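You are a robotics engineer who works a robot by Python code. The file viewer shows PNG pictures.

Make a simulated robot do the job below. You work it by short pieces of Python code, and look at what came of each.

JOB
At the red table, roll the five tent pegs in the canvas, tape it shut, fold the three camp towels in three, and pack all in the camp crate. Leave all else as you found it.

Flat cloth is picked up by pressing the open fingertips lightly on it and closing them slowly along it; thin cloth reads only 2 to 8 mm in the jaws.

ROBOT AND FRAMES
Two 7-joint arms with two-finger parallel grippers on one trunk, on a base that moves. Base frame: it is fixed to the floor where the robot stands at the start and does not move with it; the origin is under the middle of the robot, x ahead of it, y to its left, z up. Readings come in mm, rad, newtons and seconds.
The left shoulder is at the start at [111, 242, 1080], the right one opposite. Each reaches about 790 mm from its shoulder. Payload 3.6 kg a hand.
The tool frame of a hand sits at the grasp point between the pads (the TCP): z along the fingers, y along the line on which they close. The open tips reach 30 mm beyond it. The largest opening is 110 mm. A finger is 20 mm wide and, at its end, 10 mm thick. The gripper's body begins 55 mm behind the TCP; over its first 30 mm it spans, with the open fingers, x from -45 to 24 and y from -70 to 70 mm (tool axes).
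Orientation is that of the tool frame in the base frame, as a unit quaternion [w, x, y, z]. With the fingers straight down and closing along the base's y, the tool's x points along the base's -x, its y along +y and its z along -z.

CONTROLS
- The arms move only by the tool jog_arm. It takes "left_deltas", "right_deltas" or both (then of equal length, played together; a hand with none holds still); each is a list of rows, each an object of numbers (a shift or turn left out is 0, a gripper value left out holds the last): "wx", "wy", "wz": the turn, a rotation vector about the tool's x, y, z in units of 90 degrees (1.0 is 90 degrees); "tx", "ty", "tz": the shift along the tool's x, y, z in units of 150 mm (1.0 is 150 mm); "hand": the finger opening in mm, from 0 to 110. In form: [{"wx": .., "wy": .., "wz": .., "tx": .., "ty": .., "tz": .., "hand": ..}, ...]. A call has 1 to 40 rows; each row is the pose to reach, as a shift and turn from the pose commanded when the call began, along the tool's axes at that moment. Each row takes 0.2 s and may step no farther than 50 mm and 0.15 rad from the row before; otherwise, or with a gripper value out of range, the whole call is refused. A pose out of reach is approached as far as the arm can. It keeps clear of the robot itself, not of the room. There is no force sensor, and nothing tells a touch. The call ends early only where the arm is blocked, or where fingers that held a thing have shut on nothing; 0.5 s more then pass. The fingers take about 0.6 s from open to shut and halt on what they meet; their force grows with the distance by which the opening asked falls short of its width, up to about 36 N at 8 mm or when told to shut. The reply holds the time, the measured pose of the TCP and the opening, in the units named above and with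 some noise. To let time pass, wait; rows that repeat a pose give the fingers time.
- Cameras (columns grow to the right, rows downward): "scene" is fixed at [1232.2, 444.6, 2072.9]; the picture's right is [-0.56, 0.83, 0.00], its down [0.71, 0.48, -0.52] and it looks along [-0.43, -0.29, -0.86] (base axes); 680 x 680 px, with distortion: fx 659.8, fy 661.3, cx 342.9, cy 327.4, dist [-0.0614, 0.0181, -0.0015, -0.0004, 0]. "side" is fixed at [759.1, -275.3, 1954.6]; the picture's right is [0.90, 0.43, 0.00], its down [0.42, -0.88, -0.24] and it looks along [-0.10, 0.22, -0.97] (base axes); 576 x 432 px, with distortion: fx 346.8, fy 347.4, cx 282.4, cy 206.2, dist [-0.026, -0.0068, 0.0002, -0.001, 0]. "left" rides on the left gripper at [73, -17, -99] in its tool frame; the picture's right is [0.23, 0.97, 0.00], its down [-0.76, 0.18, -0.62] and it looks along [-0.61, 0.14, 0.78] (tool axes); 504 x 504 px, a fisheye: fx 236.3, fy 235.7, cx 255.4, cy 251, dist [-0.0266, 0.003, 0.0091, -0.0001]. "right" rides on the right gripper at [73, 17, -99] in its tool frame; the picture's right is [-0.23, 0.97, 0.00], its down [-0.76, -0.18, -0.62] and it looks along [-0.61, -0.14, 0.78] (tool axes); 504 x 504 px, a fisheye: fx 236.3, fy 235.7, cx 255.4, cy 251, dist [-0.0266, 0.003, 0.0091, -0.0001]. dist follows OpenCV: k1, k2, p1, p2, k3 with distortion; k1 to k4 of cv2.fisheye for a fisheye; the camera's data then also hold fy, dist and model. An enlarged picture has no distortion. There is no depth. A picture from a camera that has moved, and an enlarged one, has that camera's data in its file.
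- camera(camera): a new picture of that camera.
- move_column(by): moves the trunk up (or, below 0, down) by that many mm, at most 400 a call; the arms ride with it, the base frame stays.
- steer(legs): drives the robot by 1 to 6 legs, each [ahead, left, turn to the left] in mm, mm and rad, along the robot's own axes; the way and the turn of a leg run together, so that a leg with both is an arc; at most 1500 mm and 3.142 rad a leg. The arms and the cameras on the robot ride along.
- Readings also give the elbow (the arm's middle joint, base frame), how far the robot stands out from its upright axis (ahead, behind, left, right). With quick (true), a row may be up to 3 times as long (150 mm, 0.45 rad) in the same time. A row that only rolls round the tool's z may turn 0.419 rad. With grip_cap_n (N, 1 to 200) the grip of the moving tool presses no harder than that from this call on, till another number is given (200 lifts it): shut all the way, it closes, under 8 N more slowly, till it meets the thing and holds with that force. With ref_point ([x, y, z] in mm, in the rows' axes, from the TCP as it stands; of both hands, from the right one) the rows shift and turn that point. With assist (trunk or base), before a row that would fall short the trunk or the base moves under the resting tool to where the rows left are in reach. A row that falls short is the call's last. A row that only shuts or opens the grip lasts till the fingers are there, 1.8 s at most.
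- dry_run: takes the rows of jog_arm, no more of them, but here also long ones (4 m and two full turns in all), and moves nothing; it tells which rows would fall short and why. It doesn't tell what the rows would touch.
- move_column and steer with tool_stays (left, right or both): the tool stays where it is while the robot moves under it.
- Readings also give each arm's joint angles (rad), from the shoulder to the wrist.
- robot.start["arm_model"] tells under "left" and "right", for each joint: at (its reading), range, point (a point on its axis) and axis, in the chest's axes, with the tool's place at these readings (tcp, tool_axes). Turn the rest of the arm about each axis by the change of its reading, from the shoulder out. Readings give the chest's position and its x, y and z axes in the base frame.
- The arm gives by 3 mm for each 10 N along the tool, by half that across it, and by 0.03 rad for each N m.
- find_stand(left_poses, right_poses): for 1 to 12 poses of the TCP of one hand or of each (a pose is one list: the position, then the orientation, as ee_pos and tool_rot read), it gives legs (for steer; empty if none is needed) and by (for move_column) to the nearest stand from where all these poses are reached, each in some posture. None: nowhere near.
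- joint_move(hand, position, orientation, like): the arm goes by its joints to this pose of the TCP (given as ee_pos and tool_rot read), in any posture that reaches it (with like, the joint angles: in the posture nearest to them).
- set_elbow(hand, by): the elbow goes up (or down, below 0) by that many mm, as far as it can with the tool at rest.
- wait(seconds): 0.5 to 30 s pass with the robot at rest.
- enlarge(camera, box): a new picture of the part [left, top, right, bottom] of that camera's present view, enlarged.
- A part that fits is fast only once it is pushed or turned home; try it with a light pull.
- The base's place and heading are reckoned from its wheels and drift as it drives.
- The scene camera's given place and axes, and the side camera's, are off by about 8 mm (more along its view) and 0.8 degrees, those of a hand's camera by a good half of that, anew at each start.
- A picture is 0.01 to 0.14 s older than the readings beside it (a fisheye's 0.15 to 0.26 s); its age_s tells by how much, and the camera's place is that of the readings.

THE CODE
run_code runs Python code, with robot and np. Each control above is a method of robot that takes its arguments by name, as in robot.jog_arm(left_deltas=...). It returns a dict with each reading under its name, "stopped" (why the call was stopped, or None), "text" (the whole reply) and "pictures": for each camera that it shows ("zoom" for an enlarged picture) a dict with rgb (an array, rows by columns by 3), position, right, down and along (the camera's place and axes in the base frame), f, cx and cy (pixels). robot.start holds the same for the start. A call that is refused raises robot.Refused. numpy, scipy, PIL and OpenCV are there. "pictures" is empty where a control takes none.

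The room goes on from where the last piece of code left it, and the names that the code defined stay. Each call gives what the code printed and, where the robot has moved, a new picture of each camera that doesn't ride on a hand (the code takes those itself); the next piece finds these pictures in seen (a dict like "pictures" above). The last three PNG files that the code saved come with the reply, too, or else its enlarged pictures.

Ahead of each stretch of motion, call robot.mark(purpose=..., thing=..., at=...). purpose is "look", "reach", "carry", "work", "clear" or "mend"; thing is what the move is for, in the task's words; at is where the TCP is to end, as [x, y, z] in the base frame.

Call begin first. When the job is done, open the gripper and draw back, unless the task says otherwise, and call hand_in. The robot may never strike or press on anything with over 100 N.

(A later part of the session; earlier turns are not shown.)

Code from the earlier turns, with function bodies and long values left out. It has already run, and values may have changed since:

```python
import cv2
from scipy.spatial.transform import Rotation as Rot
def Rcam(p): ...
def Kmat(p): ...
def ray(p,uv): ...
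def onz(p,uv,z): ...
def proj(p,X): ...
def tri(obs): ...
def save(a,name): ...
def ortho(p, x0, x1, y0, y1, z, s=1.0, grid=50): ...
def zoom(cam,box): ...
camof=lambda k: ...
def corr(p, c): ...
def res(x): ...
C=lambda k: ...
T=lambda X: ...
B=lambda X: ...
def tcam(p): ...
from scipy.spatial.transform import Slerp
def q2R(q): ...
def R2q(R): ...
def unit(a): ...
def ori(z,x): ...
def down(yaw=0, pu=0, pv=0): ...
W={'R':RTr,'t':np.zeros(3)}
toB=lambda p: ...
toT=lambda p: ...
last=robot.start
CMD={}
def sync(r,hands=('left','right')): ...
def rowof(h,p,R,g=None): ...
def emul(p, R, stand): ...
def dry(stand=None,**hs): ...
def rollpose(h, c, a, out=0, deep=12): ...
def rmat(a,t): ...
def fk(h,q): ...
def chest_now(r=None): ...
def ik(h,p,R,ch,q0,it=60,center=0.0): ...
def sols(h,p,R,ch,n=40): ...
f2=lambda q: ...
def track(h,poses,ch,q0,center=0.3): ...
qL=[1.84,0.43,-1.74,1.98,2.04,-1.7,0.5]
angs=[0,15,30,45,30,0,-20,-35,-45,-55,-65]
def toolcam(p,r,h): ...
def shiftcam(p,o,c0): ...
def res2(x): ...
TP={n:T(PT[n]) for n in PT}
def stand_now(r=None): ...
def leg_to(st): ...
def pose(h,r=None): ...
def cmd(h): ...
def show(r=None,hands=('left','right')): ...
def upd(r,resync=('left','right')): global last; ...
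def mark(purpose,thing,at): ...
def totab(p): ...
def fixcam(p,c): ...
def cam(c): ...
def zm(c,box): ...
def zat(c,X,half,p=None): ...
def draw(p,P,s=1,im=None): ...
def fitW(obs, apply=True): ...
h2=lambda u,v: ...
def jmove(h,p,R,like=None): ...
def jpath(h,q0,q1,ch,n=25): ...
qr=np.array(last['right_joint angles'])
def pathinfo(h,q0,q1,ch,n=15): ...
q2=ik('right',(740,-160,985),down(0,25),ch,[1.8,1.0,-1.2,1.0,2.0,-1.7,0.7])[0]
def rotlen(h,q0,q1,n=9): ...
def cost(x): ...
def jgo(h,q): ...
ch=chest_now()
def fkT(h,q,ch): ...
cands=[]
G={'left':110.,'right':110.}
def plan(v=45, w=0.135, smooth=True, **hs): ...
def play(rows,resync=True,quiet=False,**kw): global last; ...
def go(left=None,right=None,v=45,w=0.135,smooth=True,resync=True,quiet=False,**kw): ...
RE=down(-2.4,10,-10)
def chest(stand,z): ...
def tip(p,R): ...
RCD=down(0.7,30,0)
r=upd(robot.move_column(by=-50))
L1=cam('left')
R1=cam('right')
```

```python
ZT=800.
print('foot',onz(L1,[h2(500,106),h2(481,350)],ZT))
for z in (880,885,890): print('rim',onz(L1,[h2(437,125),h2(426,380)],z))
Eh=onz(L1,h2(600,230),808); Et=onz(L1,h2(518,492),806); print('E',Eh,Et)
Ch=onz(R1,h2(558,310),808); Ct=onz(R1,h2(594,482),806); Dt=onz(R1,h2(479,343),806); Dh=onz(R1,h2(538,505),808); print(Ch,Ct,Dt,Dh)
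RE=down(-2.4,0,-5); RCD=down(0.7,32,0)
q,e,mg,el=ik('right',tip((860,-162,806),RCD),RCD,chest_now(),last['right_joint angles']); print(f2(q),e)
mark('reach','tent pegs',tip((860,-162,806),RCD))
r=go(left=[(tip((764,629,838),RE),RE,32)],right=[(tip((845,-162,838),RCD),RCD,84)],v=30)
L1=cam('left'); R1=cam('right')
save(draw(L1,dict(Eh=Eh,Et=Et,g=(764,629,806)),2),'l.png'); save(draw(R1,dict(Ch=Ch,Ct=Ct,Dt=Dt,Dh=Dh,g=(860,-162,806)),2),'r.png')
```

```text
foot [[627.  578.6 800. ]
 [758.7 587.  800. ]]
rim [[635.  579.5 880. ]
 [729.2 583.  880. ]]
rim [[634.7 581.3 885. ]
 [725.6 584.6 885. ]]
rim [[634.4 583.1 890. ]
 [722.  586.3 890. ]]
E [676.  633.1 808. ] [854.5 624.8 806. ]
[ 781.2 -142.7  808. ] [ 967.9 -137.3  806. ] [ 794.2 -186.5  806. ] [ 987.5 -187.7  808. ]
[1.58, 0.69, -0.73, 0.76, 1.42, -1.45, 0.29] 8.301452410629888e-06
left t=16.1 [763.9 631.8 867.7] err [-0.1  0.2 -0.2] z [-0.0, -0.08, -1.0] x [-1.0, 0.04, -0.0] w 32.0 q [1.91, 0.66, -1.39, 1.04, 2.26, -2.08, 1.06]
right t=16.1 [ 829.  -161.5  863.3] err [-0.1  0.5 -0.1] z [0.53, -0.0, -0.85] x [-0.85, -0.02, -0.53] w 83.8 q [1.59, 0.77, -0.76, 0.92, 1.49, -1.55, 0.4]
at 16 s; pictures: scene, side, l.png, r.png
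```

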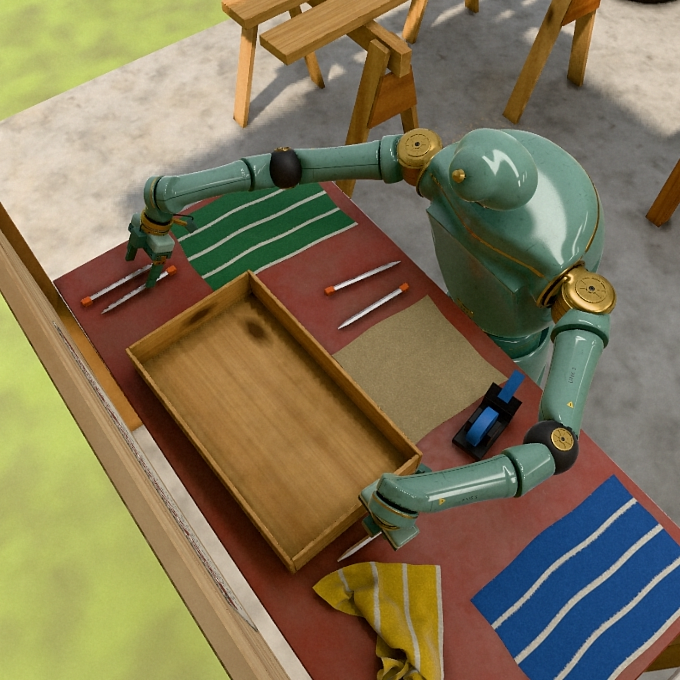

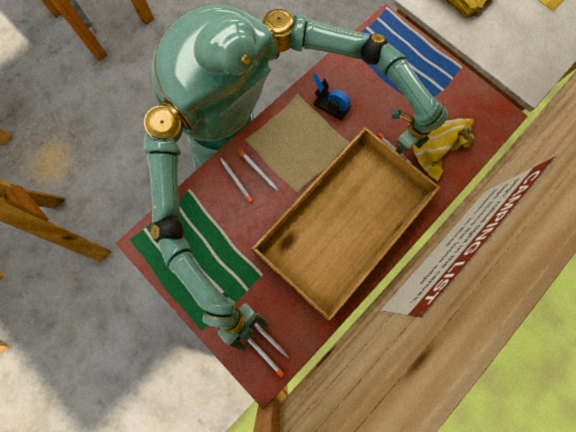

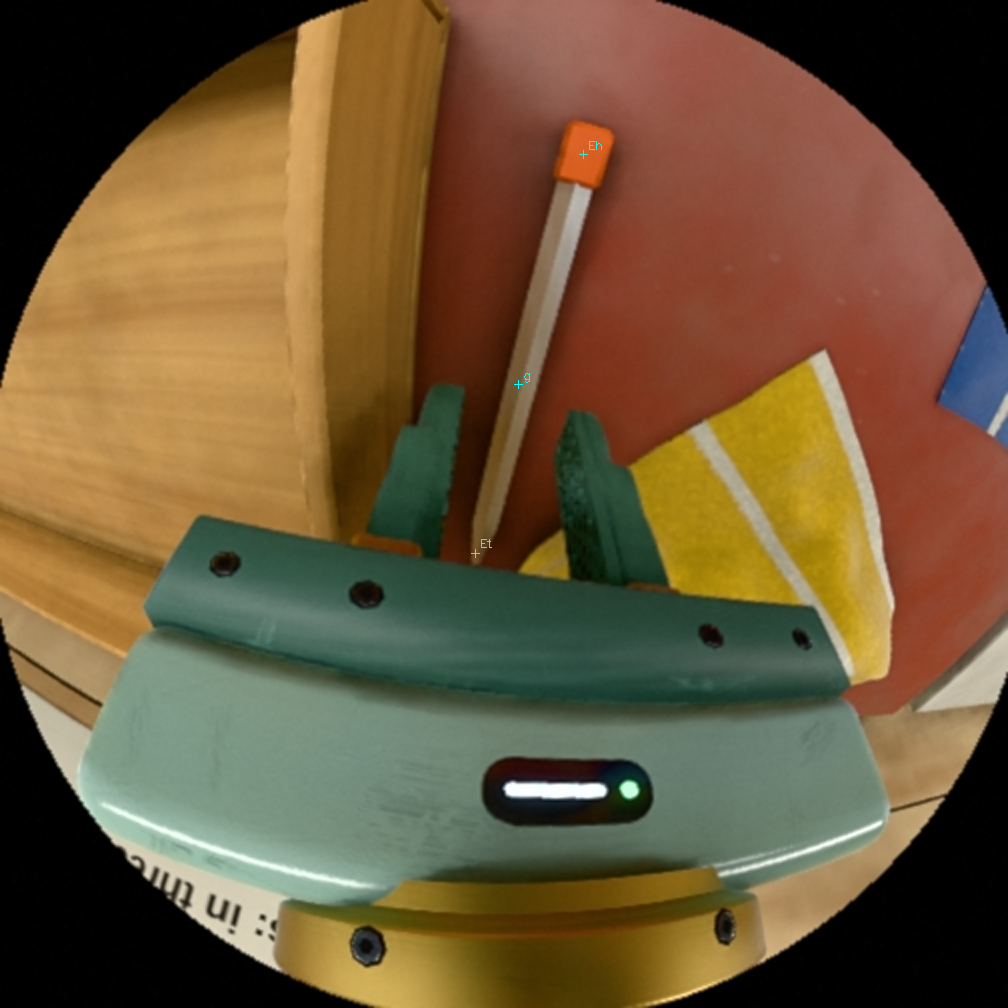

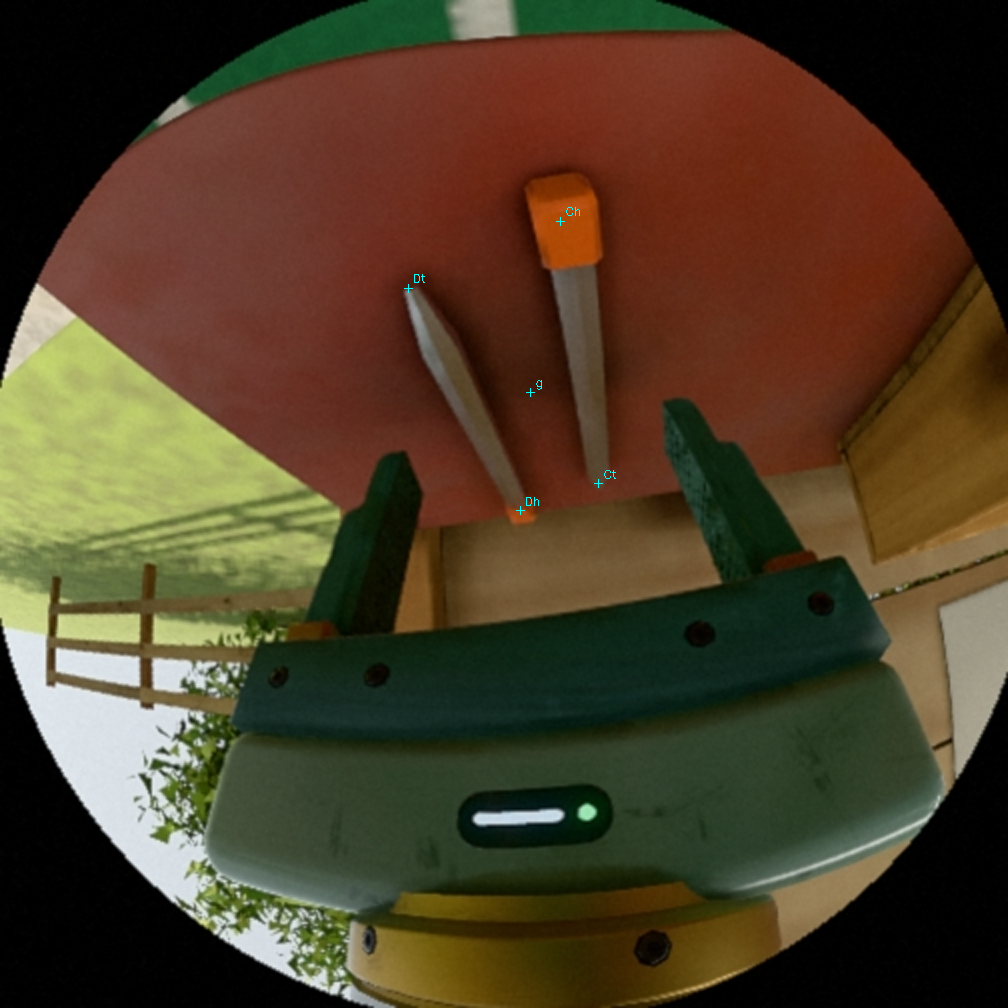

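```python
mark('reach','tent pegs',tip((862,-163,806),RCD))
r=go(left=[(tip((764,629,802.5),RE),RE,32)],right=[(tip((862,-163,806),RCD),RCD,84)],v=12,resync=False)
```

```text
left t=17.4 [763.1 632.  833.2] err [-0.9  0.4  0.8] z [0.0, -0.08, -1.0] x [-1.0, 0.04, -0.01] w 32.0 q [1.84, 0.66, -1.38, 1.06, 2.19, -2.0, 1.02]
right t=17.4 [ 845.6 -163.   833.7] err [-0.5 -0.   2.3] z [0.53, 0.01, -0.85] x [-0.85, -0.01, -0.53] w 83.8 q [1.6, 0.69, -0.76, 0.75, 1.44, -1.44, 0.28]
at 17 s; pictures: scene, side
```

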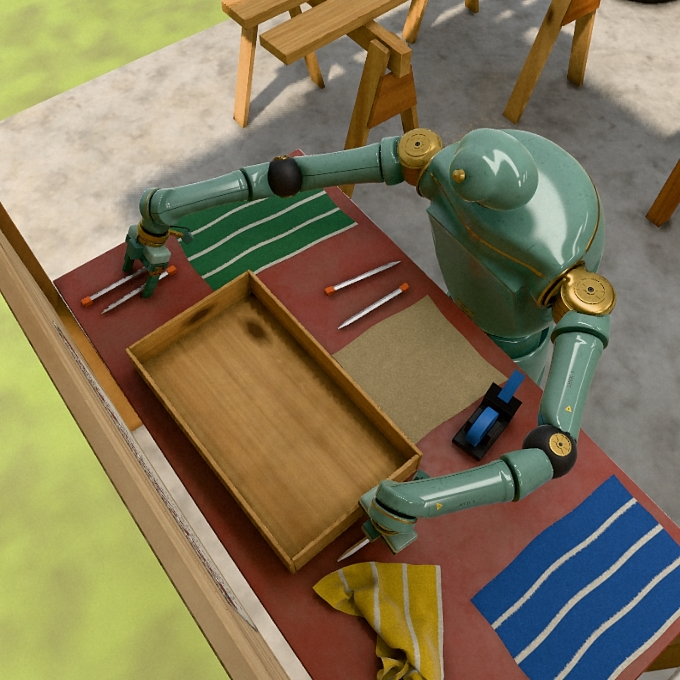

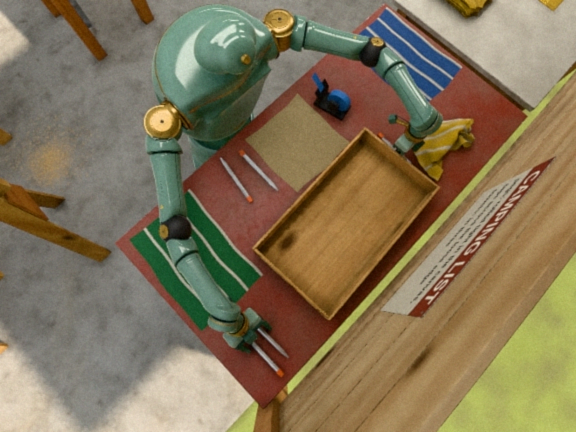

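```python
pr=cmd('right')[0]+[0,0,1.7]
r=go(left=[(None,None,32,2),(None,None,16,3),(None,None,0,1),(None,None,0,2)],right=[(pr,None,62,2),(None,None,28,3),(None,None,0,1),(None,None,0,2)],smooth=False,resync=False,grip_cap_n=25)
L1=cam('left'); R1=cam('right'); save(np.hstack([L1['rgb'],R1['rgb']]),'h.png')
```

```text
left t=25.6 [763.6 632.2 833.3] err [-0.4  0.6  0.9] z [-0.0, -0.09, -1.0] x [-1.0, 0.04, -0.0] w 10.6 q [1.84, 0.66, -1.38, 1.05, 2.19, -2.0, 1.02]
right t=25.6 [ 846.6 -163.2  833.6] err [ 0.5 -0.2  0.5] z [0.53, 0.0, -0.85] x [-0.85, -0.01, -0.53] w 21.4 q [1.6, 0.69, -0.76, 0.74, 1.44, -1.44, 0.27]
at 26 s; pictures: scene, side, h.png
```

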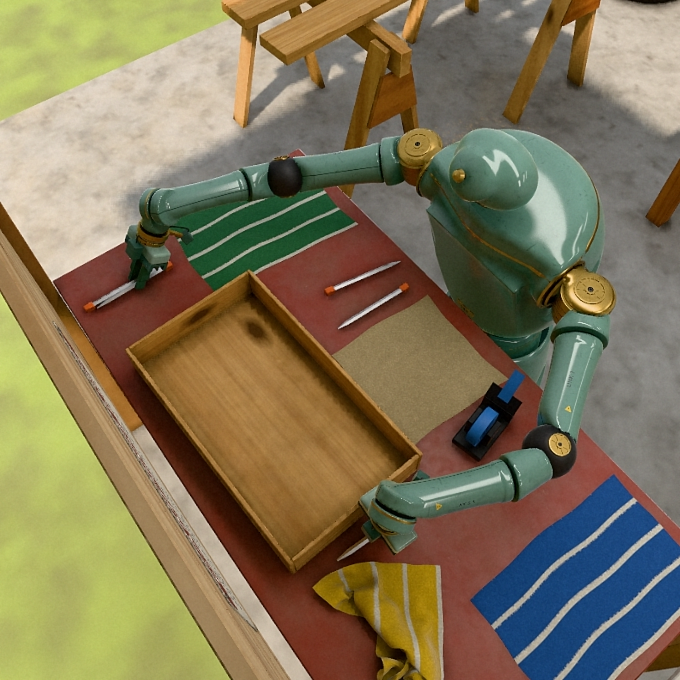

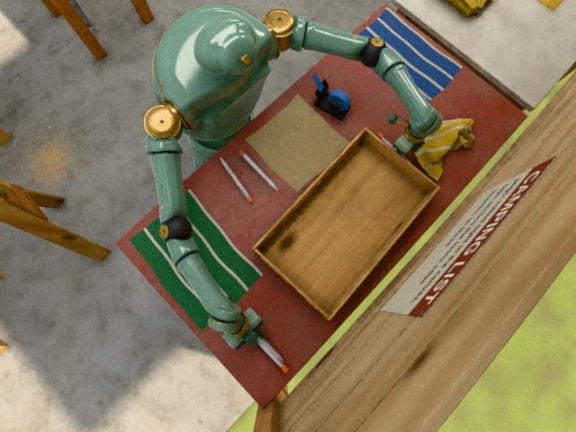

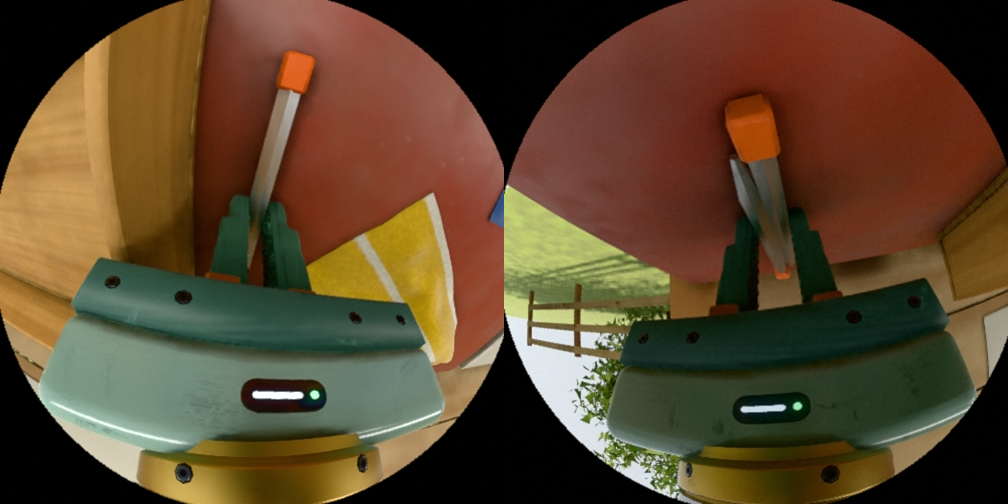

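```python
st=stand_now()
for z in (1150,1200,1250):
  for out in (0,8):
    o=track('left',[rollpose('left',(455,392,828),a,out) for a in angs],chest(st,z),qL)
    print(z,out,[('%.2f'%x[2] if x[1]<2e-3 else ' -- ') for x in o])
mark('carry','tent pegs',tip((462,410,809),down(90,0,32)))
pl,Rl=cmd('left'); pr,Rr=cmd('right')
r=go(left=[(pl+[0,2,30],None,None,2),(pl+[-10,6,125],None),((660,570,965),down(-35,0,0))],
     right=[(pr+[-4,0,30],None,None,2),(pr+[-70,10,100],down(8)*down(0,32)),((600,30,955),Rot.from_euler('z',45,degrees=True)*down(0,32))][:1]+
           [(pr+[-70,10,100],Rot.from_euler('z',8,degrees=True)*down(0,32)),((590,40,955),Rot.from_euler('z',45,degrees=True)*down(0,32))],v=40)
```

```text
1150 0 ['0.44', '0.28', '0.17', '0.15', '0.17', '0.44', '0.65', '0.35', '0.14', ' -- ', ' -- ']
1150 8 ['0.39', '0.23', '0.12', '0.09', '0.12', '0.39', '0.67', '0.41', '0.21', ' -- ', ' -- ']
1200 0 ['0.59', '0.43', '0.33', '0.32', '0.33', '0.59', '0.77', '0.46', '0.25', '0.00', ' -- ']
1200 8 ['0.55', '0.38', '0.29', '0.27', '0.29', '0.55', '0.83', '0.51', '0.31', '0.07', ' -- ']
1250 0 ['0.78', '0.61', '0.52', '0.51', '0.52', '0.78', '0.72', '0.59', '0.42', ' -- ', ' -- ']
1250 8 ['0.73', '0.57', '0.48', '0.47', '0.48', '0.73', '0.80', '0.62', '0.45', ' -- ', ' -- ']
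left t=29.9 [659.8 570.2 966. ] err [-0.2  0.2  1. ] z [-0.0, -0.0, -1.0] x [-0.82, 0.58, -0.0] w 10.6 q [2.14, 0.78, -1.43, 1.6, 2.63, -2.36, 1.13]
right t=29.9 [590.7  40.4 955.9] err [0.7 0.4 0.9] z [0.38, 0.37, -0.85] x [-0.6, -0.6, -0.53] w 21.4 q [1.46, 1.22, -0.65, 2.15, 2.23, -1.82, 0.66]
at 30 s; pictures: scene, side
```

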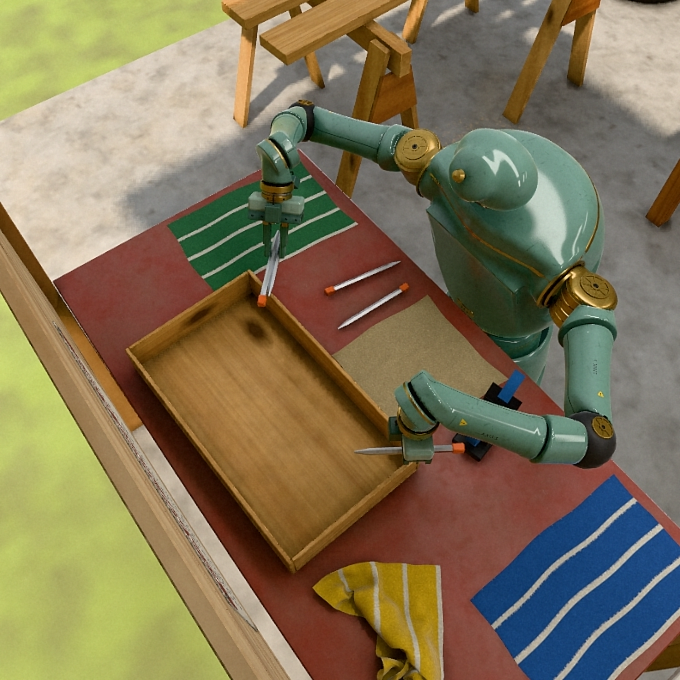

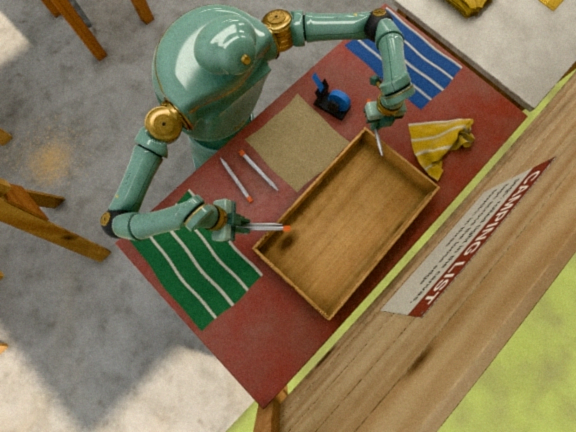

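```python
r=upd(robot.move_column(by=190,tool_stays='both')); show(); print(chest_now()[0])
def views(u0,u1,v0,v1,z=802,s=2,cs=('scene','side'),grid=50,name='o.png',stack='h'):
    ims=[]
    for c in cs:
        p=cam(c)
        if c in('scene','side'):
            uv=proj(p,[[a,b,z] for a in (u0,u1) for b in (v0,v1)]); lo_=uv.min(0)-2; hi_=uv.max(0)+2; H,Wd=p['rgb'].shape[:2]
            p=zm(c,[max(lo_[0],0),max(lo_[1],0),min(hi_[0],Wd),min(hi_[1],H)])
        ims.append(ortho(p,u0,u1,v0,v1,z,s,grid))
    save(np.hstack(ims) if stack=='h' else np.vstack(ims),name)
views(300,660,100,660,s=1.8,stack='v')
```

```text
left t=35.2 [660.  570.  964.6] err [0. 0. 0.] z [-0.0, 0.0, -1.0] x [-0.82, 0.58, 0.0] w 10.6 q [1.46, 0.63, -1.32, 1.3, 2.01, -1.98, 0.69]
right t=35.2 [589.5  40.4 954.4] err [0. 0. 0.] z [0.38, 0.37, -0.85] x [-0.6, -0.6, -0.53] w 21.4 q [0.87, 1.06, -0.81, 1.89, 1.67, -1.34, 0.24]
[ 127.8  321.6 1206.4]
at 36 s; pictures: scene, side, o.png
```

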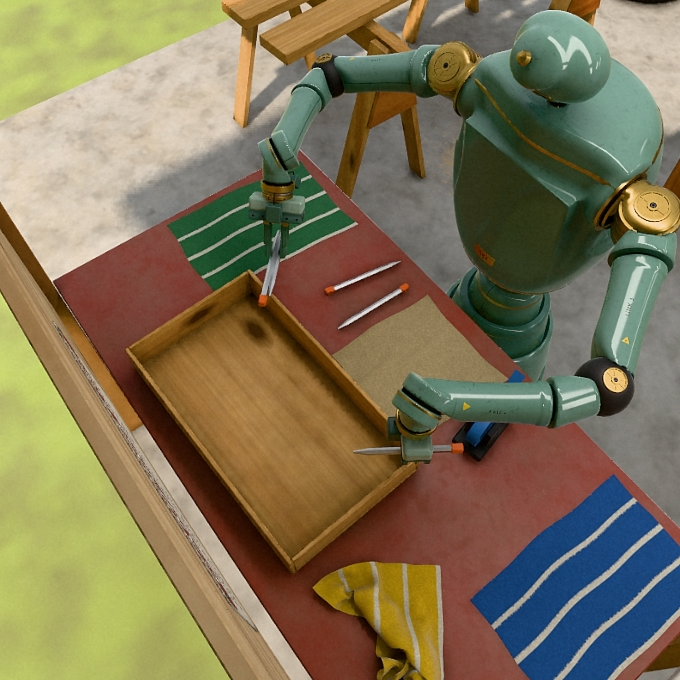

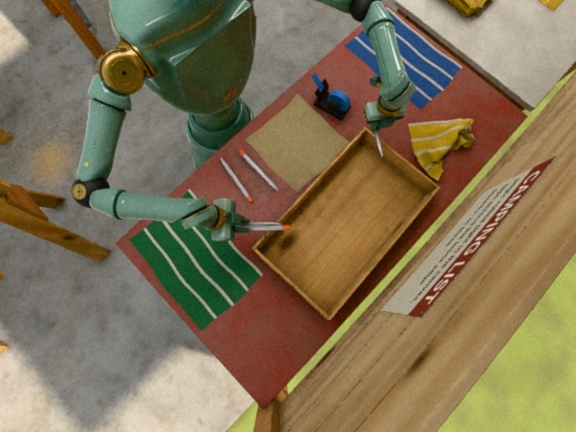

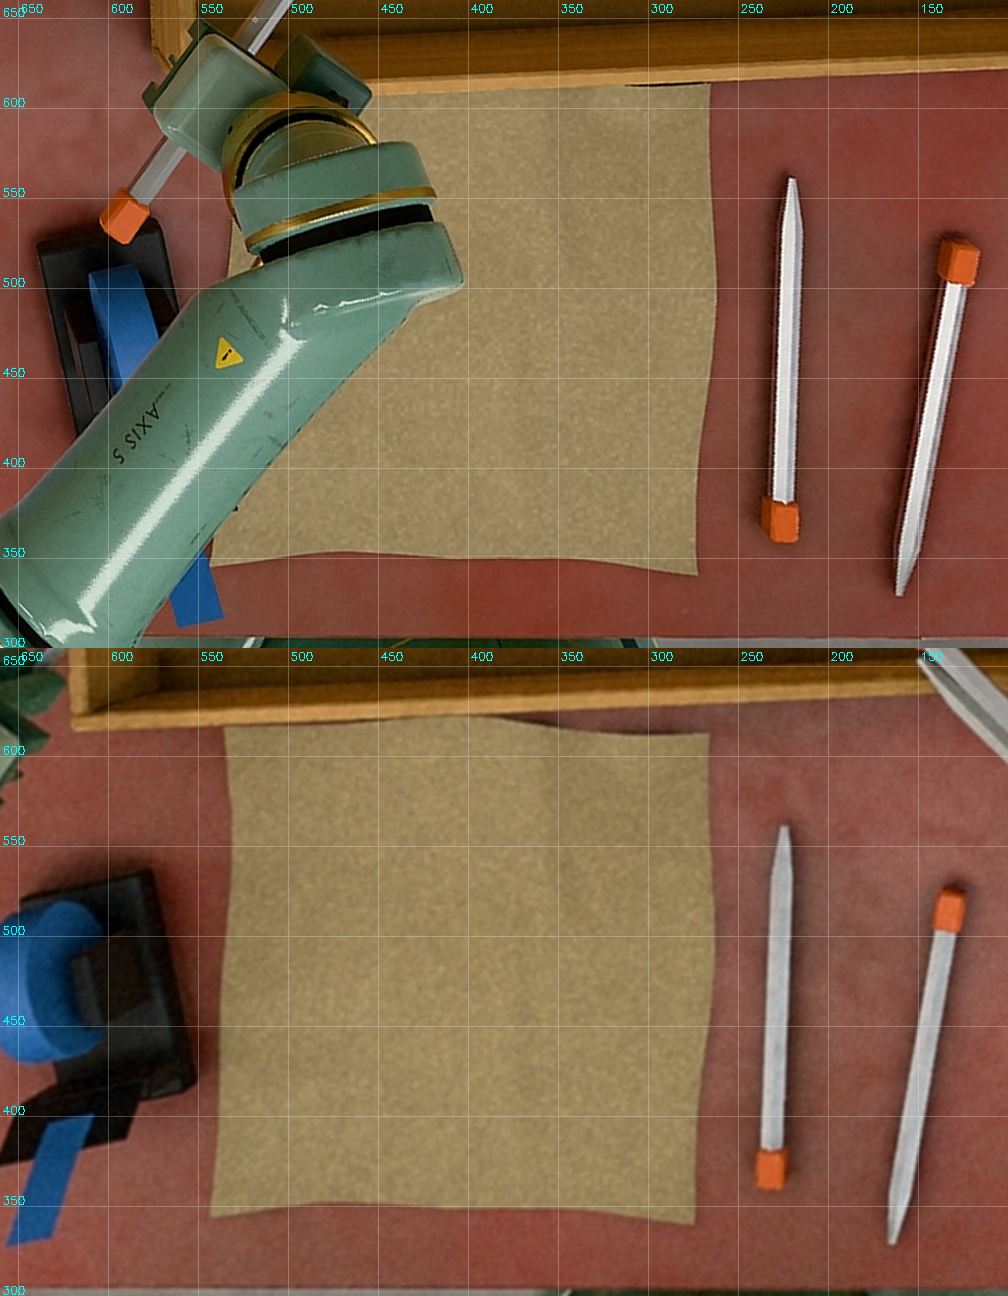

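```python
Rz=lambda d: Rot.from_euler('z',d,degrees=True)
RP=Rz(88.7)*down(0,32)
mark('carry','tent pegs',tip((468,382,811),RP))
r=go(right=[(tip((490,300,885),RP),Rz(84)*down(0,32)),(tip((468,380,838),RP),RP),(tip((468,382,810.5),RP),RP,None,3)],v=42,resync=False)
R1=cam('right'); save(cv2.resize(R1['rgb'],None,fx=1.6,fy=1.6),'h.png')
```

```text
right t=38.9 [467.9 367.  838. ] err [0.2 0.9 2.1] z [0.01, 0.53, -0.85] x [-0.02, -0.85, -0.53] w 21.4 q [0.82, 0.33, -1.2, 1.78, 1.35, -1.41, 0.04]
at 39 s; pictures: scene, side, h.png
```

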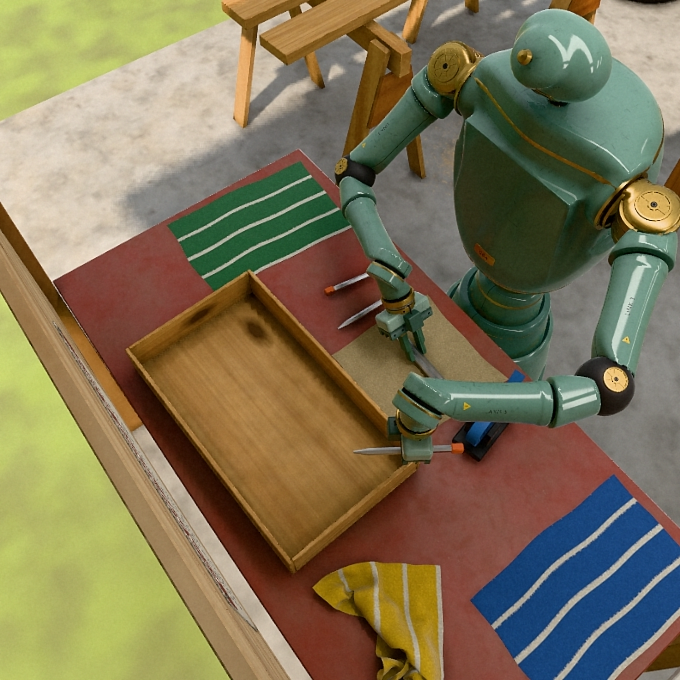

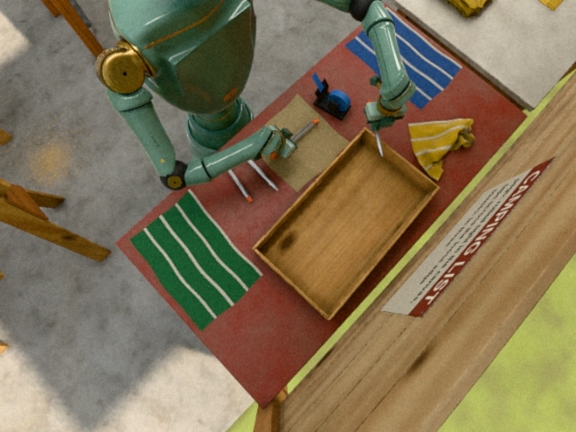

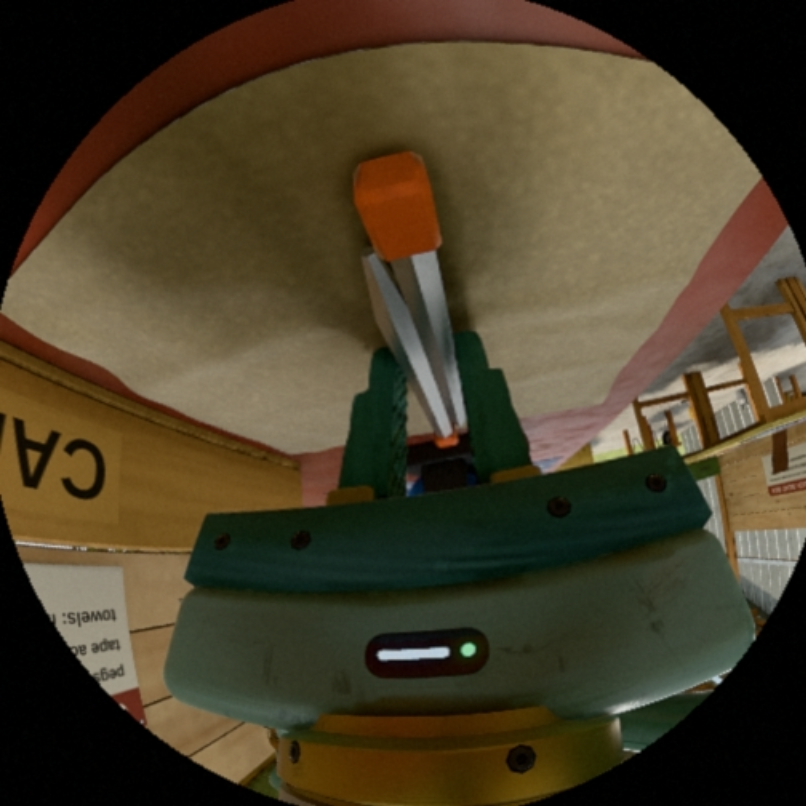

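```python
pr,Rr=cmd('right')
RB=down(-2.4); RE2=Rz(-1.3)*down(-90,25)
mark('clear','tent pegs',pr+[0,-20,45])
r=go(right=[(pr+[0,0,1.5],None,33,2),(None,None,33,1),(pr+[0,-18,35],None,33,2)],smooth=False,quiet=True)
mark('carry','tent pegs',tip((451,402,815),RE2))
r=go(right=[((466,290,890),Rz(60)*down(0,20),36),((462,227,880),RB,36),(tip((462,227,828),RB),RB,36)],
     left=[((620,490,962),down(-60),None),((470,405,925),Rz(-1.3)*down(-90,12)),(tip((448,402,845),RE2),RE2)],v=42)
L1=cam('left'); R1=cam('right'); save(cv2.resize(np.hstack([L1['rgb'],R1['rgb']]),None,fx=1.5,fy=1.5),'h.png')
save(np.hstack([ortho(L1,400,520,280,540,810,3,20),ortho(R1,400,520,170,290,806,3,20)]),'o.png')
```

```text
left t=49.3 [435.3 400.8 874.6] err [-0.  -1.5  2.4] z [0.42, -0.02, -0.91] x [0.02, 1.0, -0.01] w 10.6 q [1.12, 0.52, -1.65, 2.27, 1.23, -2.08, 0.84]
right t=49.3 [461.7 226.9 858.4] err [-0.3 -0.1  0.4] z [0.01, 0.0, -1.0] x [-1.0, 0.04, -0.01] w 36.6 q [1.05, 0.51, -1.36, 1.96, 1.68, -2.04, 2.08]
at 49 s; pictures: scene, side, h.png, o.png
```

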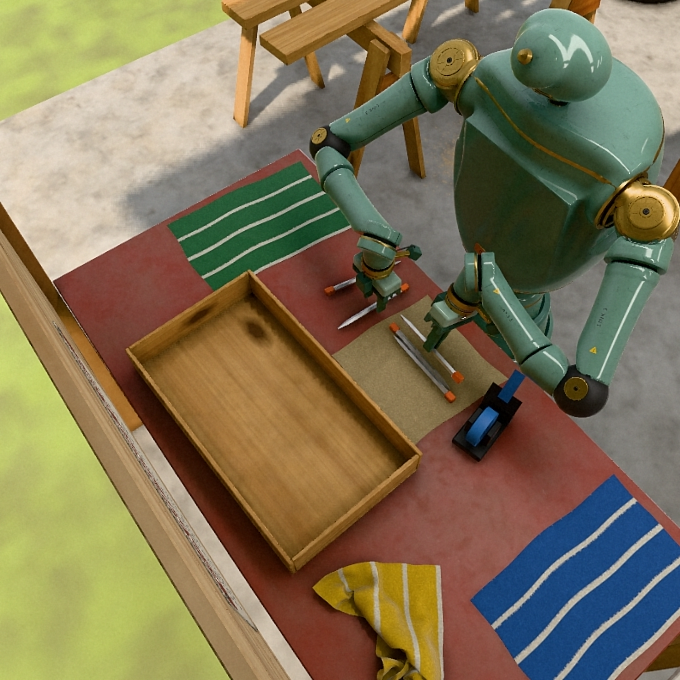

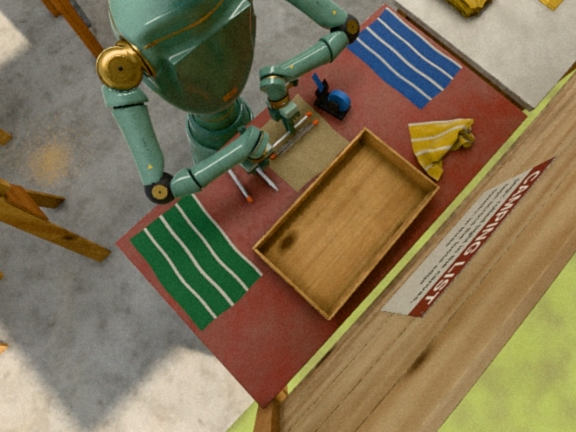

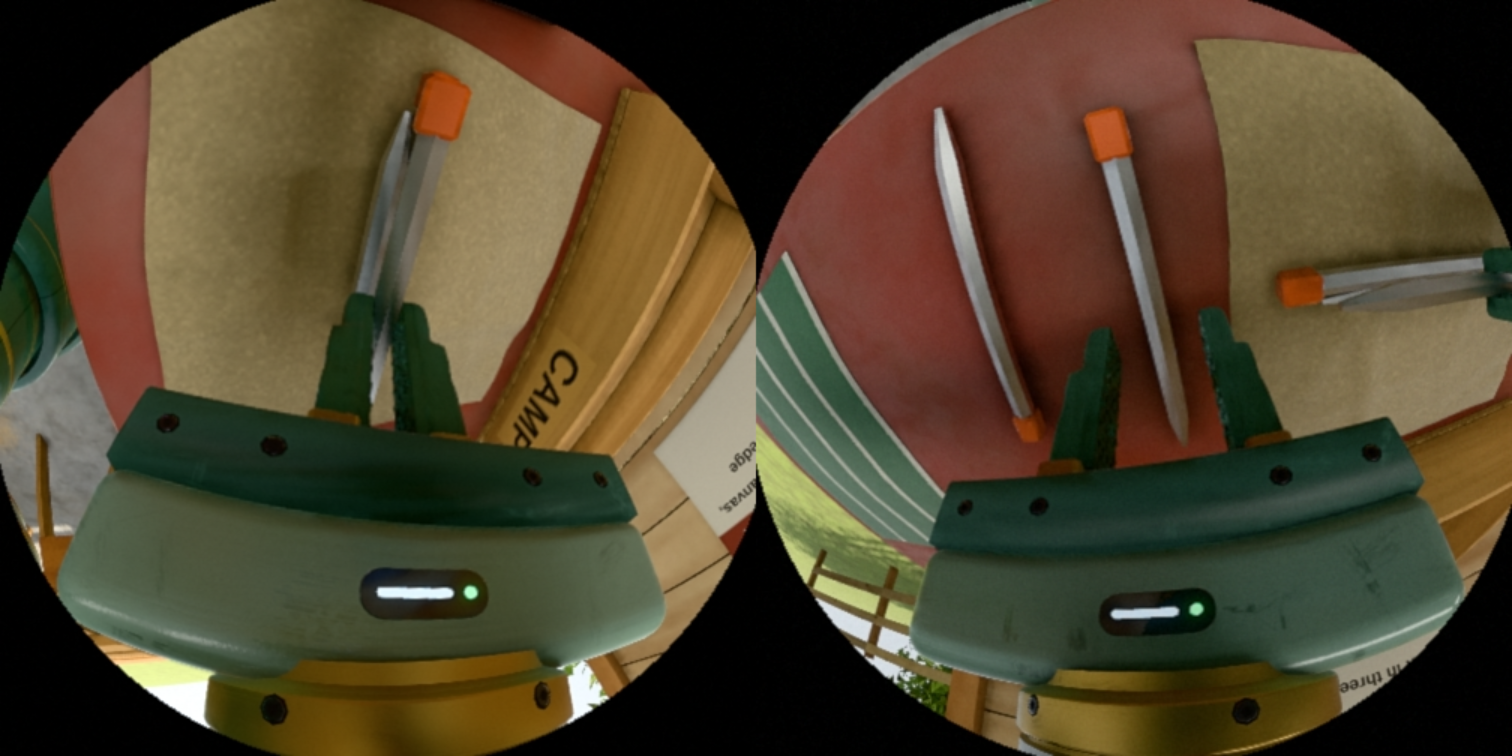

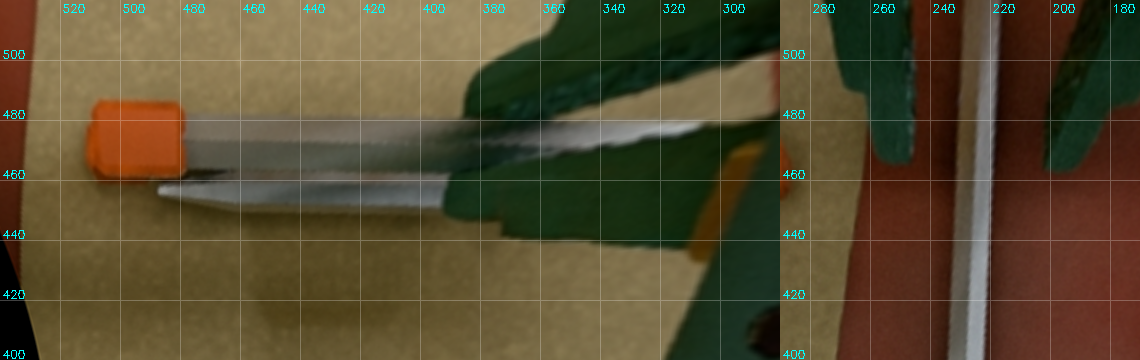

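```python
mark('carry','tent pegs',tip((446,402,814),RE2))
r=go(left=[(tip((446,402,814),RE2),RE2)],right=[(tip((462,226,803.5),RB),RB)],v=12,resync=False)
r=go(left=[(None,None,19,1),(None,None,19,1)],right=[(None,None,0,1),(None,None,0,1)],smooth=False,resync=False)
pl,_=cmd('left'); pr,_=cmd('right')
RB2=Rz(-1.3)*down(90)
mark('clear','tent pegs',(450,500,985))
r=go(left=[(pl+[-12,0,32],None,19,2),((440,490,985),down(-90,5),50)],right=[(pr+[0,0,30],None,0,2),((455,250,880),Rz(45)*down(0),0)],v=42)
views(380,540,250,560,z=810,s=3,cs=('scene','left'),grid=20,stack='v')
```

```text
left t=50.5 [434.1 403.  841.1] err [ 0.8  0.7 -0.1] z [0.42, -0.01, -0.91] x [0.02, 1.0, -0.0] w 10.6 q [1.06, 0.52, -1.68, 2.21, 1.09, -1.99, 0.78]
right t=50.5 [462.6 225.9 833. ] err [ 0.6 -0.1 -0.5] z [-0.01, -0.0, -1.0] x [-1.0, 0.04, 0.01] w 36.6 q [0.99, 0.5, -1.34, 1.91, 1.61, -2.0, 2.01]
left t=51.8 [433.8 403.2 840.8] err [ 0.5  0.9 -0.4] z [0.42, -0.01, -0.91] x [0.02, 1.0, -0.0] w 19.5 q [1.06, 0.52, -1.69, 2.21, 1.09, -1.99, 0.78]
right t=51.8 [462.6 225.9 833.5] err [ 0.6 -0.1 -0. ] z [-0.0, -0.0, -1.0] x [-1.0, 0.04, 0.0] w 10.2 q [0.99, 0.5, -1.35, 1.91, 1.61, -2.01, 2.02]
left t=55.0 [440.3 490.2 984.4] err [ 0.3  0.2 -0.6] z [0.09, 0.0, -1.0] x [0.0, 1.0, 0.0] w 49.8 q [1.44, 0.84, -1.41, 2.35, 2.01, -2.05, 0.61]
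right t=55.0 [454.9 249.7 879.9] err [-0.1 -0.3 -0.1] z [-0.01, -0.0, -1.0] x [-0.71, -0.71, 0.01] w 10.2 q [1.06, 0.44, -1.32, 1.97, 1.78, -2.17, 1.38]
at 55 s; pictures: scene, side, o.png
```

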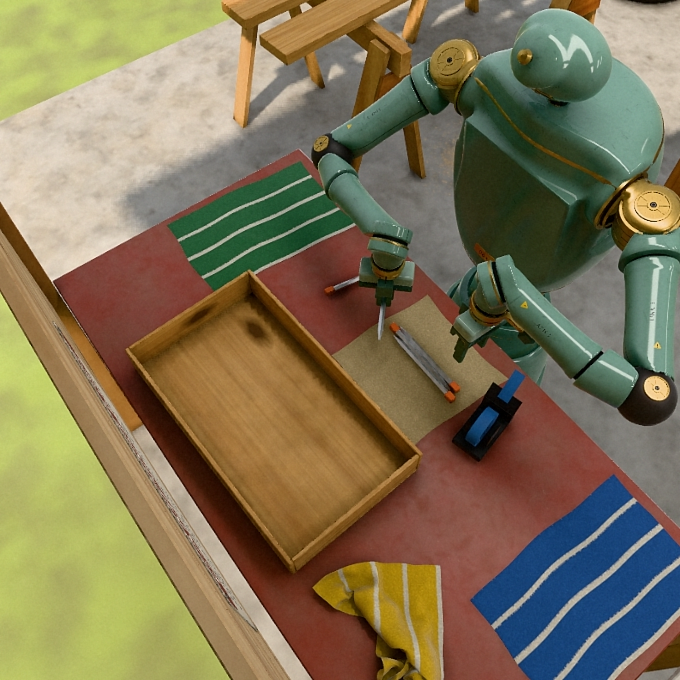

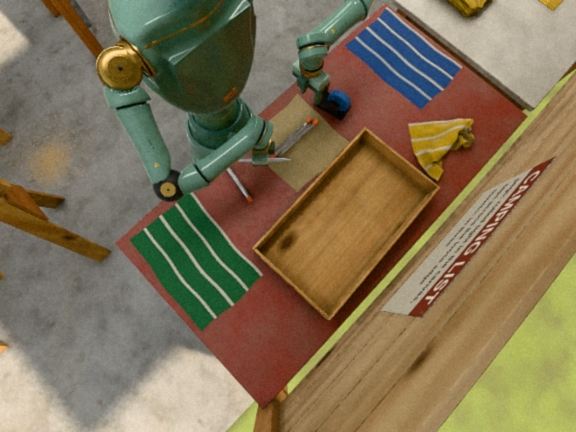

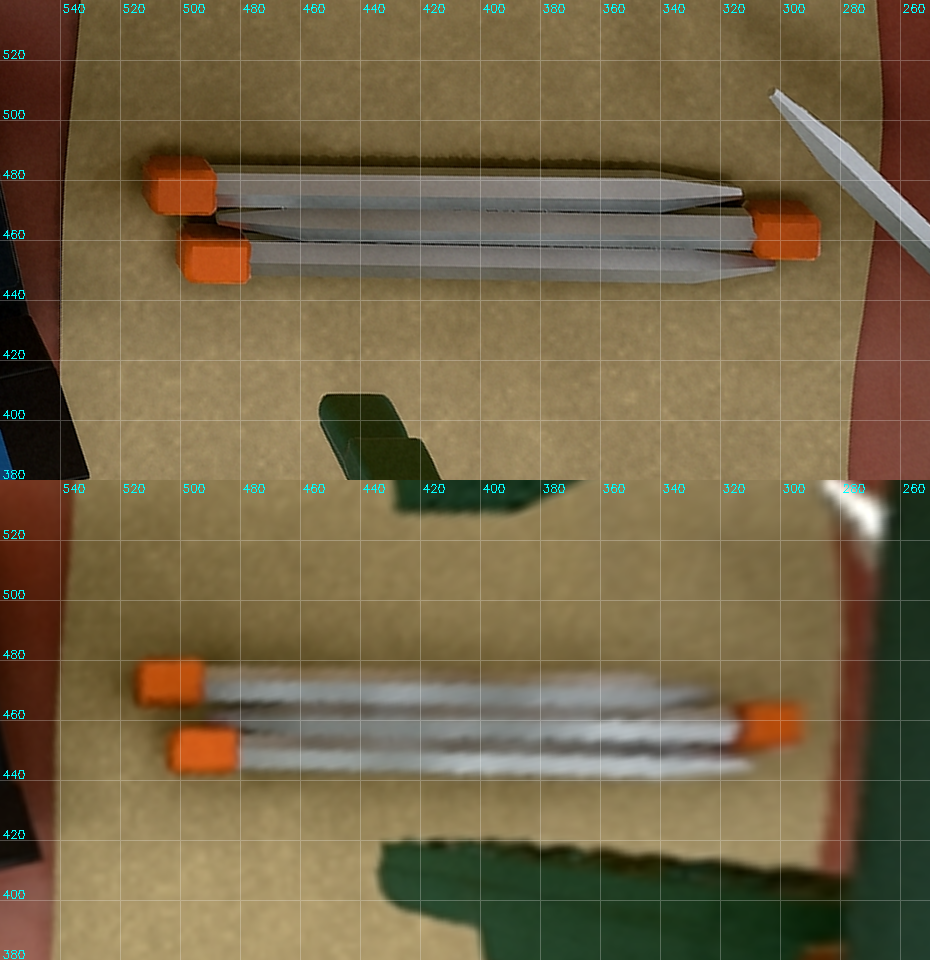

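```python
RB2=Rz(-0.8)*down(90)
mark('carry','tent pegs',tip((456,409,819),RB2))
pl,Rl=cmd('left')
r=go(right=[((456,390,880),RB2),(tip((456,409,834),RB2),RB2),(tip((456,409,819.5),RB2),RB2,None,2)],left=[(pl+[0,60,10],None)],v=40,resync=False)
r=go(right=[(None,None,18,1),(None,None,18,1)],smooth=False,resync=False,quiet=True)
pr,_=cmd('right'); RA=down(-10)
mark('reach','tent pegs',tip((432,146,803.5),RA))
r=go(right=[(pr+[0,0,28],None,18,2),((440,200,880),Rz(10)*down(0),36),(tip((432,146,830),RA),RA,36)],v=42)
views(380,540,250,560,z=815,s=3,cs=('scene',),grid=20,stack='v')
R1=cam('right'); save(ortho(R1,320,540,90,210,806,3,20),'h.png')
```

```text
left t=57.2 [440.1 550.4 994.3] err [-0.2  0.1 -0.1] z [0.09, 0.0, -1.0] x [0.0, 1.0, 0.0] w 49.8 q [1.41, 1.06, -1.34, 2.39, 2.04, -2.01, 0.4]
right t=57.2 [455.  409.2 849.2] err [-1.   0.2 -0.3] z [0.01, 0.0, -1.0] x [-0.01, -1.0, -0.0] w 10.2 q [0.99, -0.07, -1.34, 1.49, 1.58, -2.16, 0.59]
right t=61.7 [433.  145.4 859.9] err [ 1.  -0.6 -0.1] z [0.0, 0.0, -1.0] x [-0.99, 0.17, -0.0] w 36.3 q [0.96, 0.79, -1.3, 2.16, 1.66, -1.98, 2.1]
at 62 s; pictures: scene, side, o.png, h.png
```

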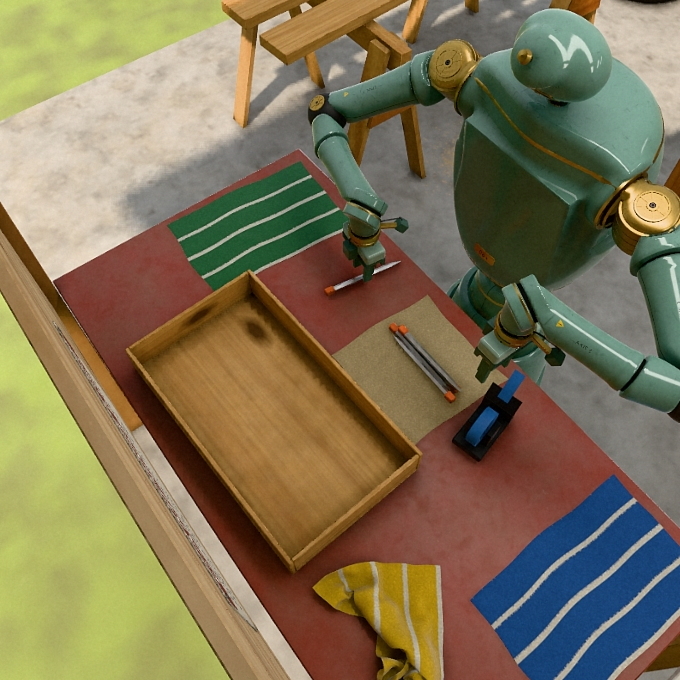

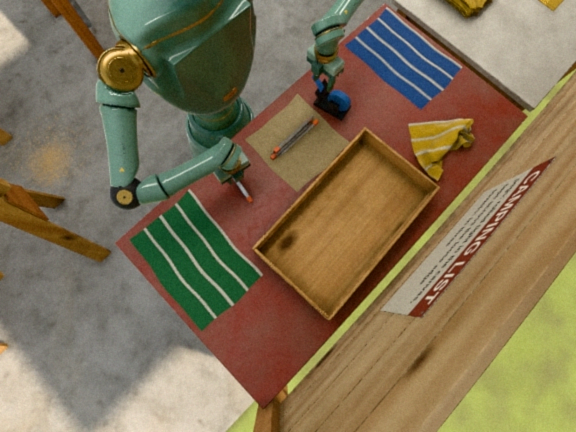

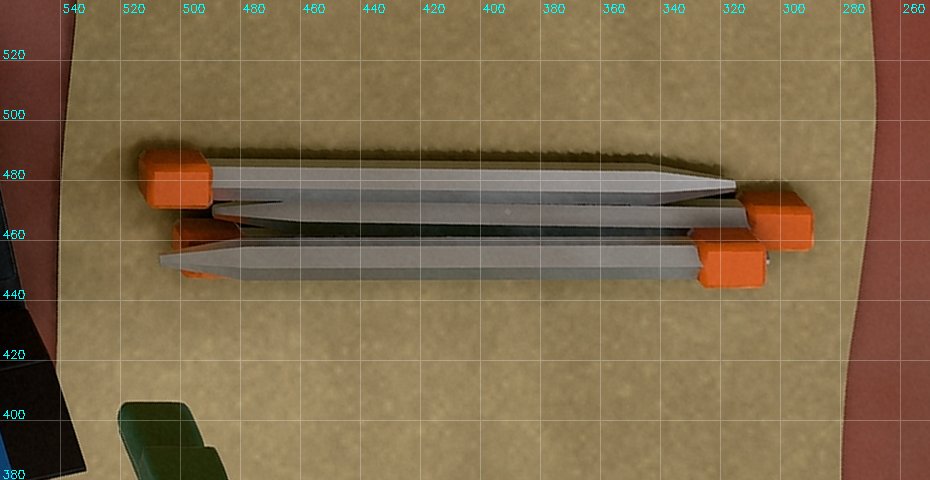

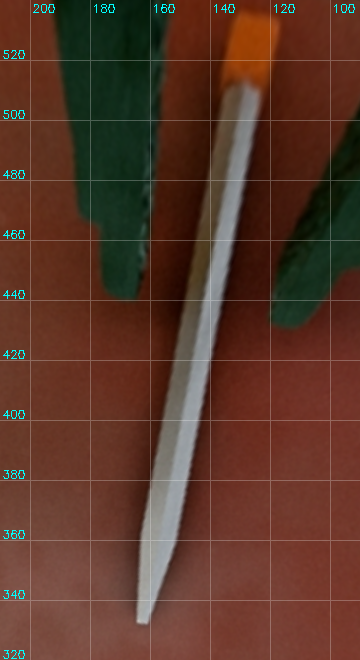

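```python
r=go(right=[(tip((432,145,803.5),RA),RA)],v=12,resync=False,quiet=True)
r=go(right=[(None,None,0,1),(None,None,0,1)],smooth=False,resync=False)
pr,_=cmd('right'); RA2=Rz(-0.8)*down(90,-22)
mark('carry','tent pegs',tip((467,386,826),RA2))
r=go(right=[(pr+[0,0,30],None,0,2),((460,280,890),Rz(55)*down(0,0)),(tip((467,384,850),RA2),RA2),(tip((467,386,826),RA2),RA2,None,3)],v=42,resync=False)
R1=cam('right'); save(cv2.resize(R1['rgb'],None,fx=1.6,fy=1.6),'h.png')
```

```text
right t=64.6 [431.2 145.5 832.9] err [-0.8  0.5 -0.6] z [-0.0, -0.0, -1.0] x [-0.98, 0.17, 0.0] w 10.6 q [0.9, 0.78, -1.3, 2.11, 1.56, -1.92, 2.05]
right t=69.1 [478.7 386.8 853.2] err [ 0.5  1.  -0.6] z [-0.37, 0.0, -0.93] x [-0.02, -1.0, 0.0] w 10.2 q [1.05, -0.11, -1.19, 1.14, 1.97, -2.28, 0.41]
at 69 s; pictures: scene, side, h.png
```

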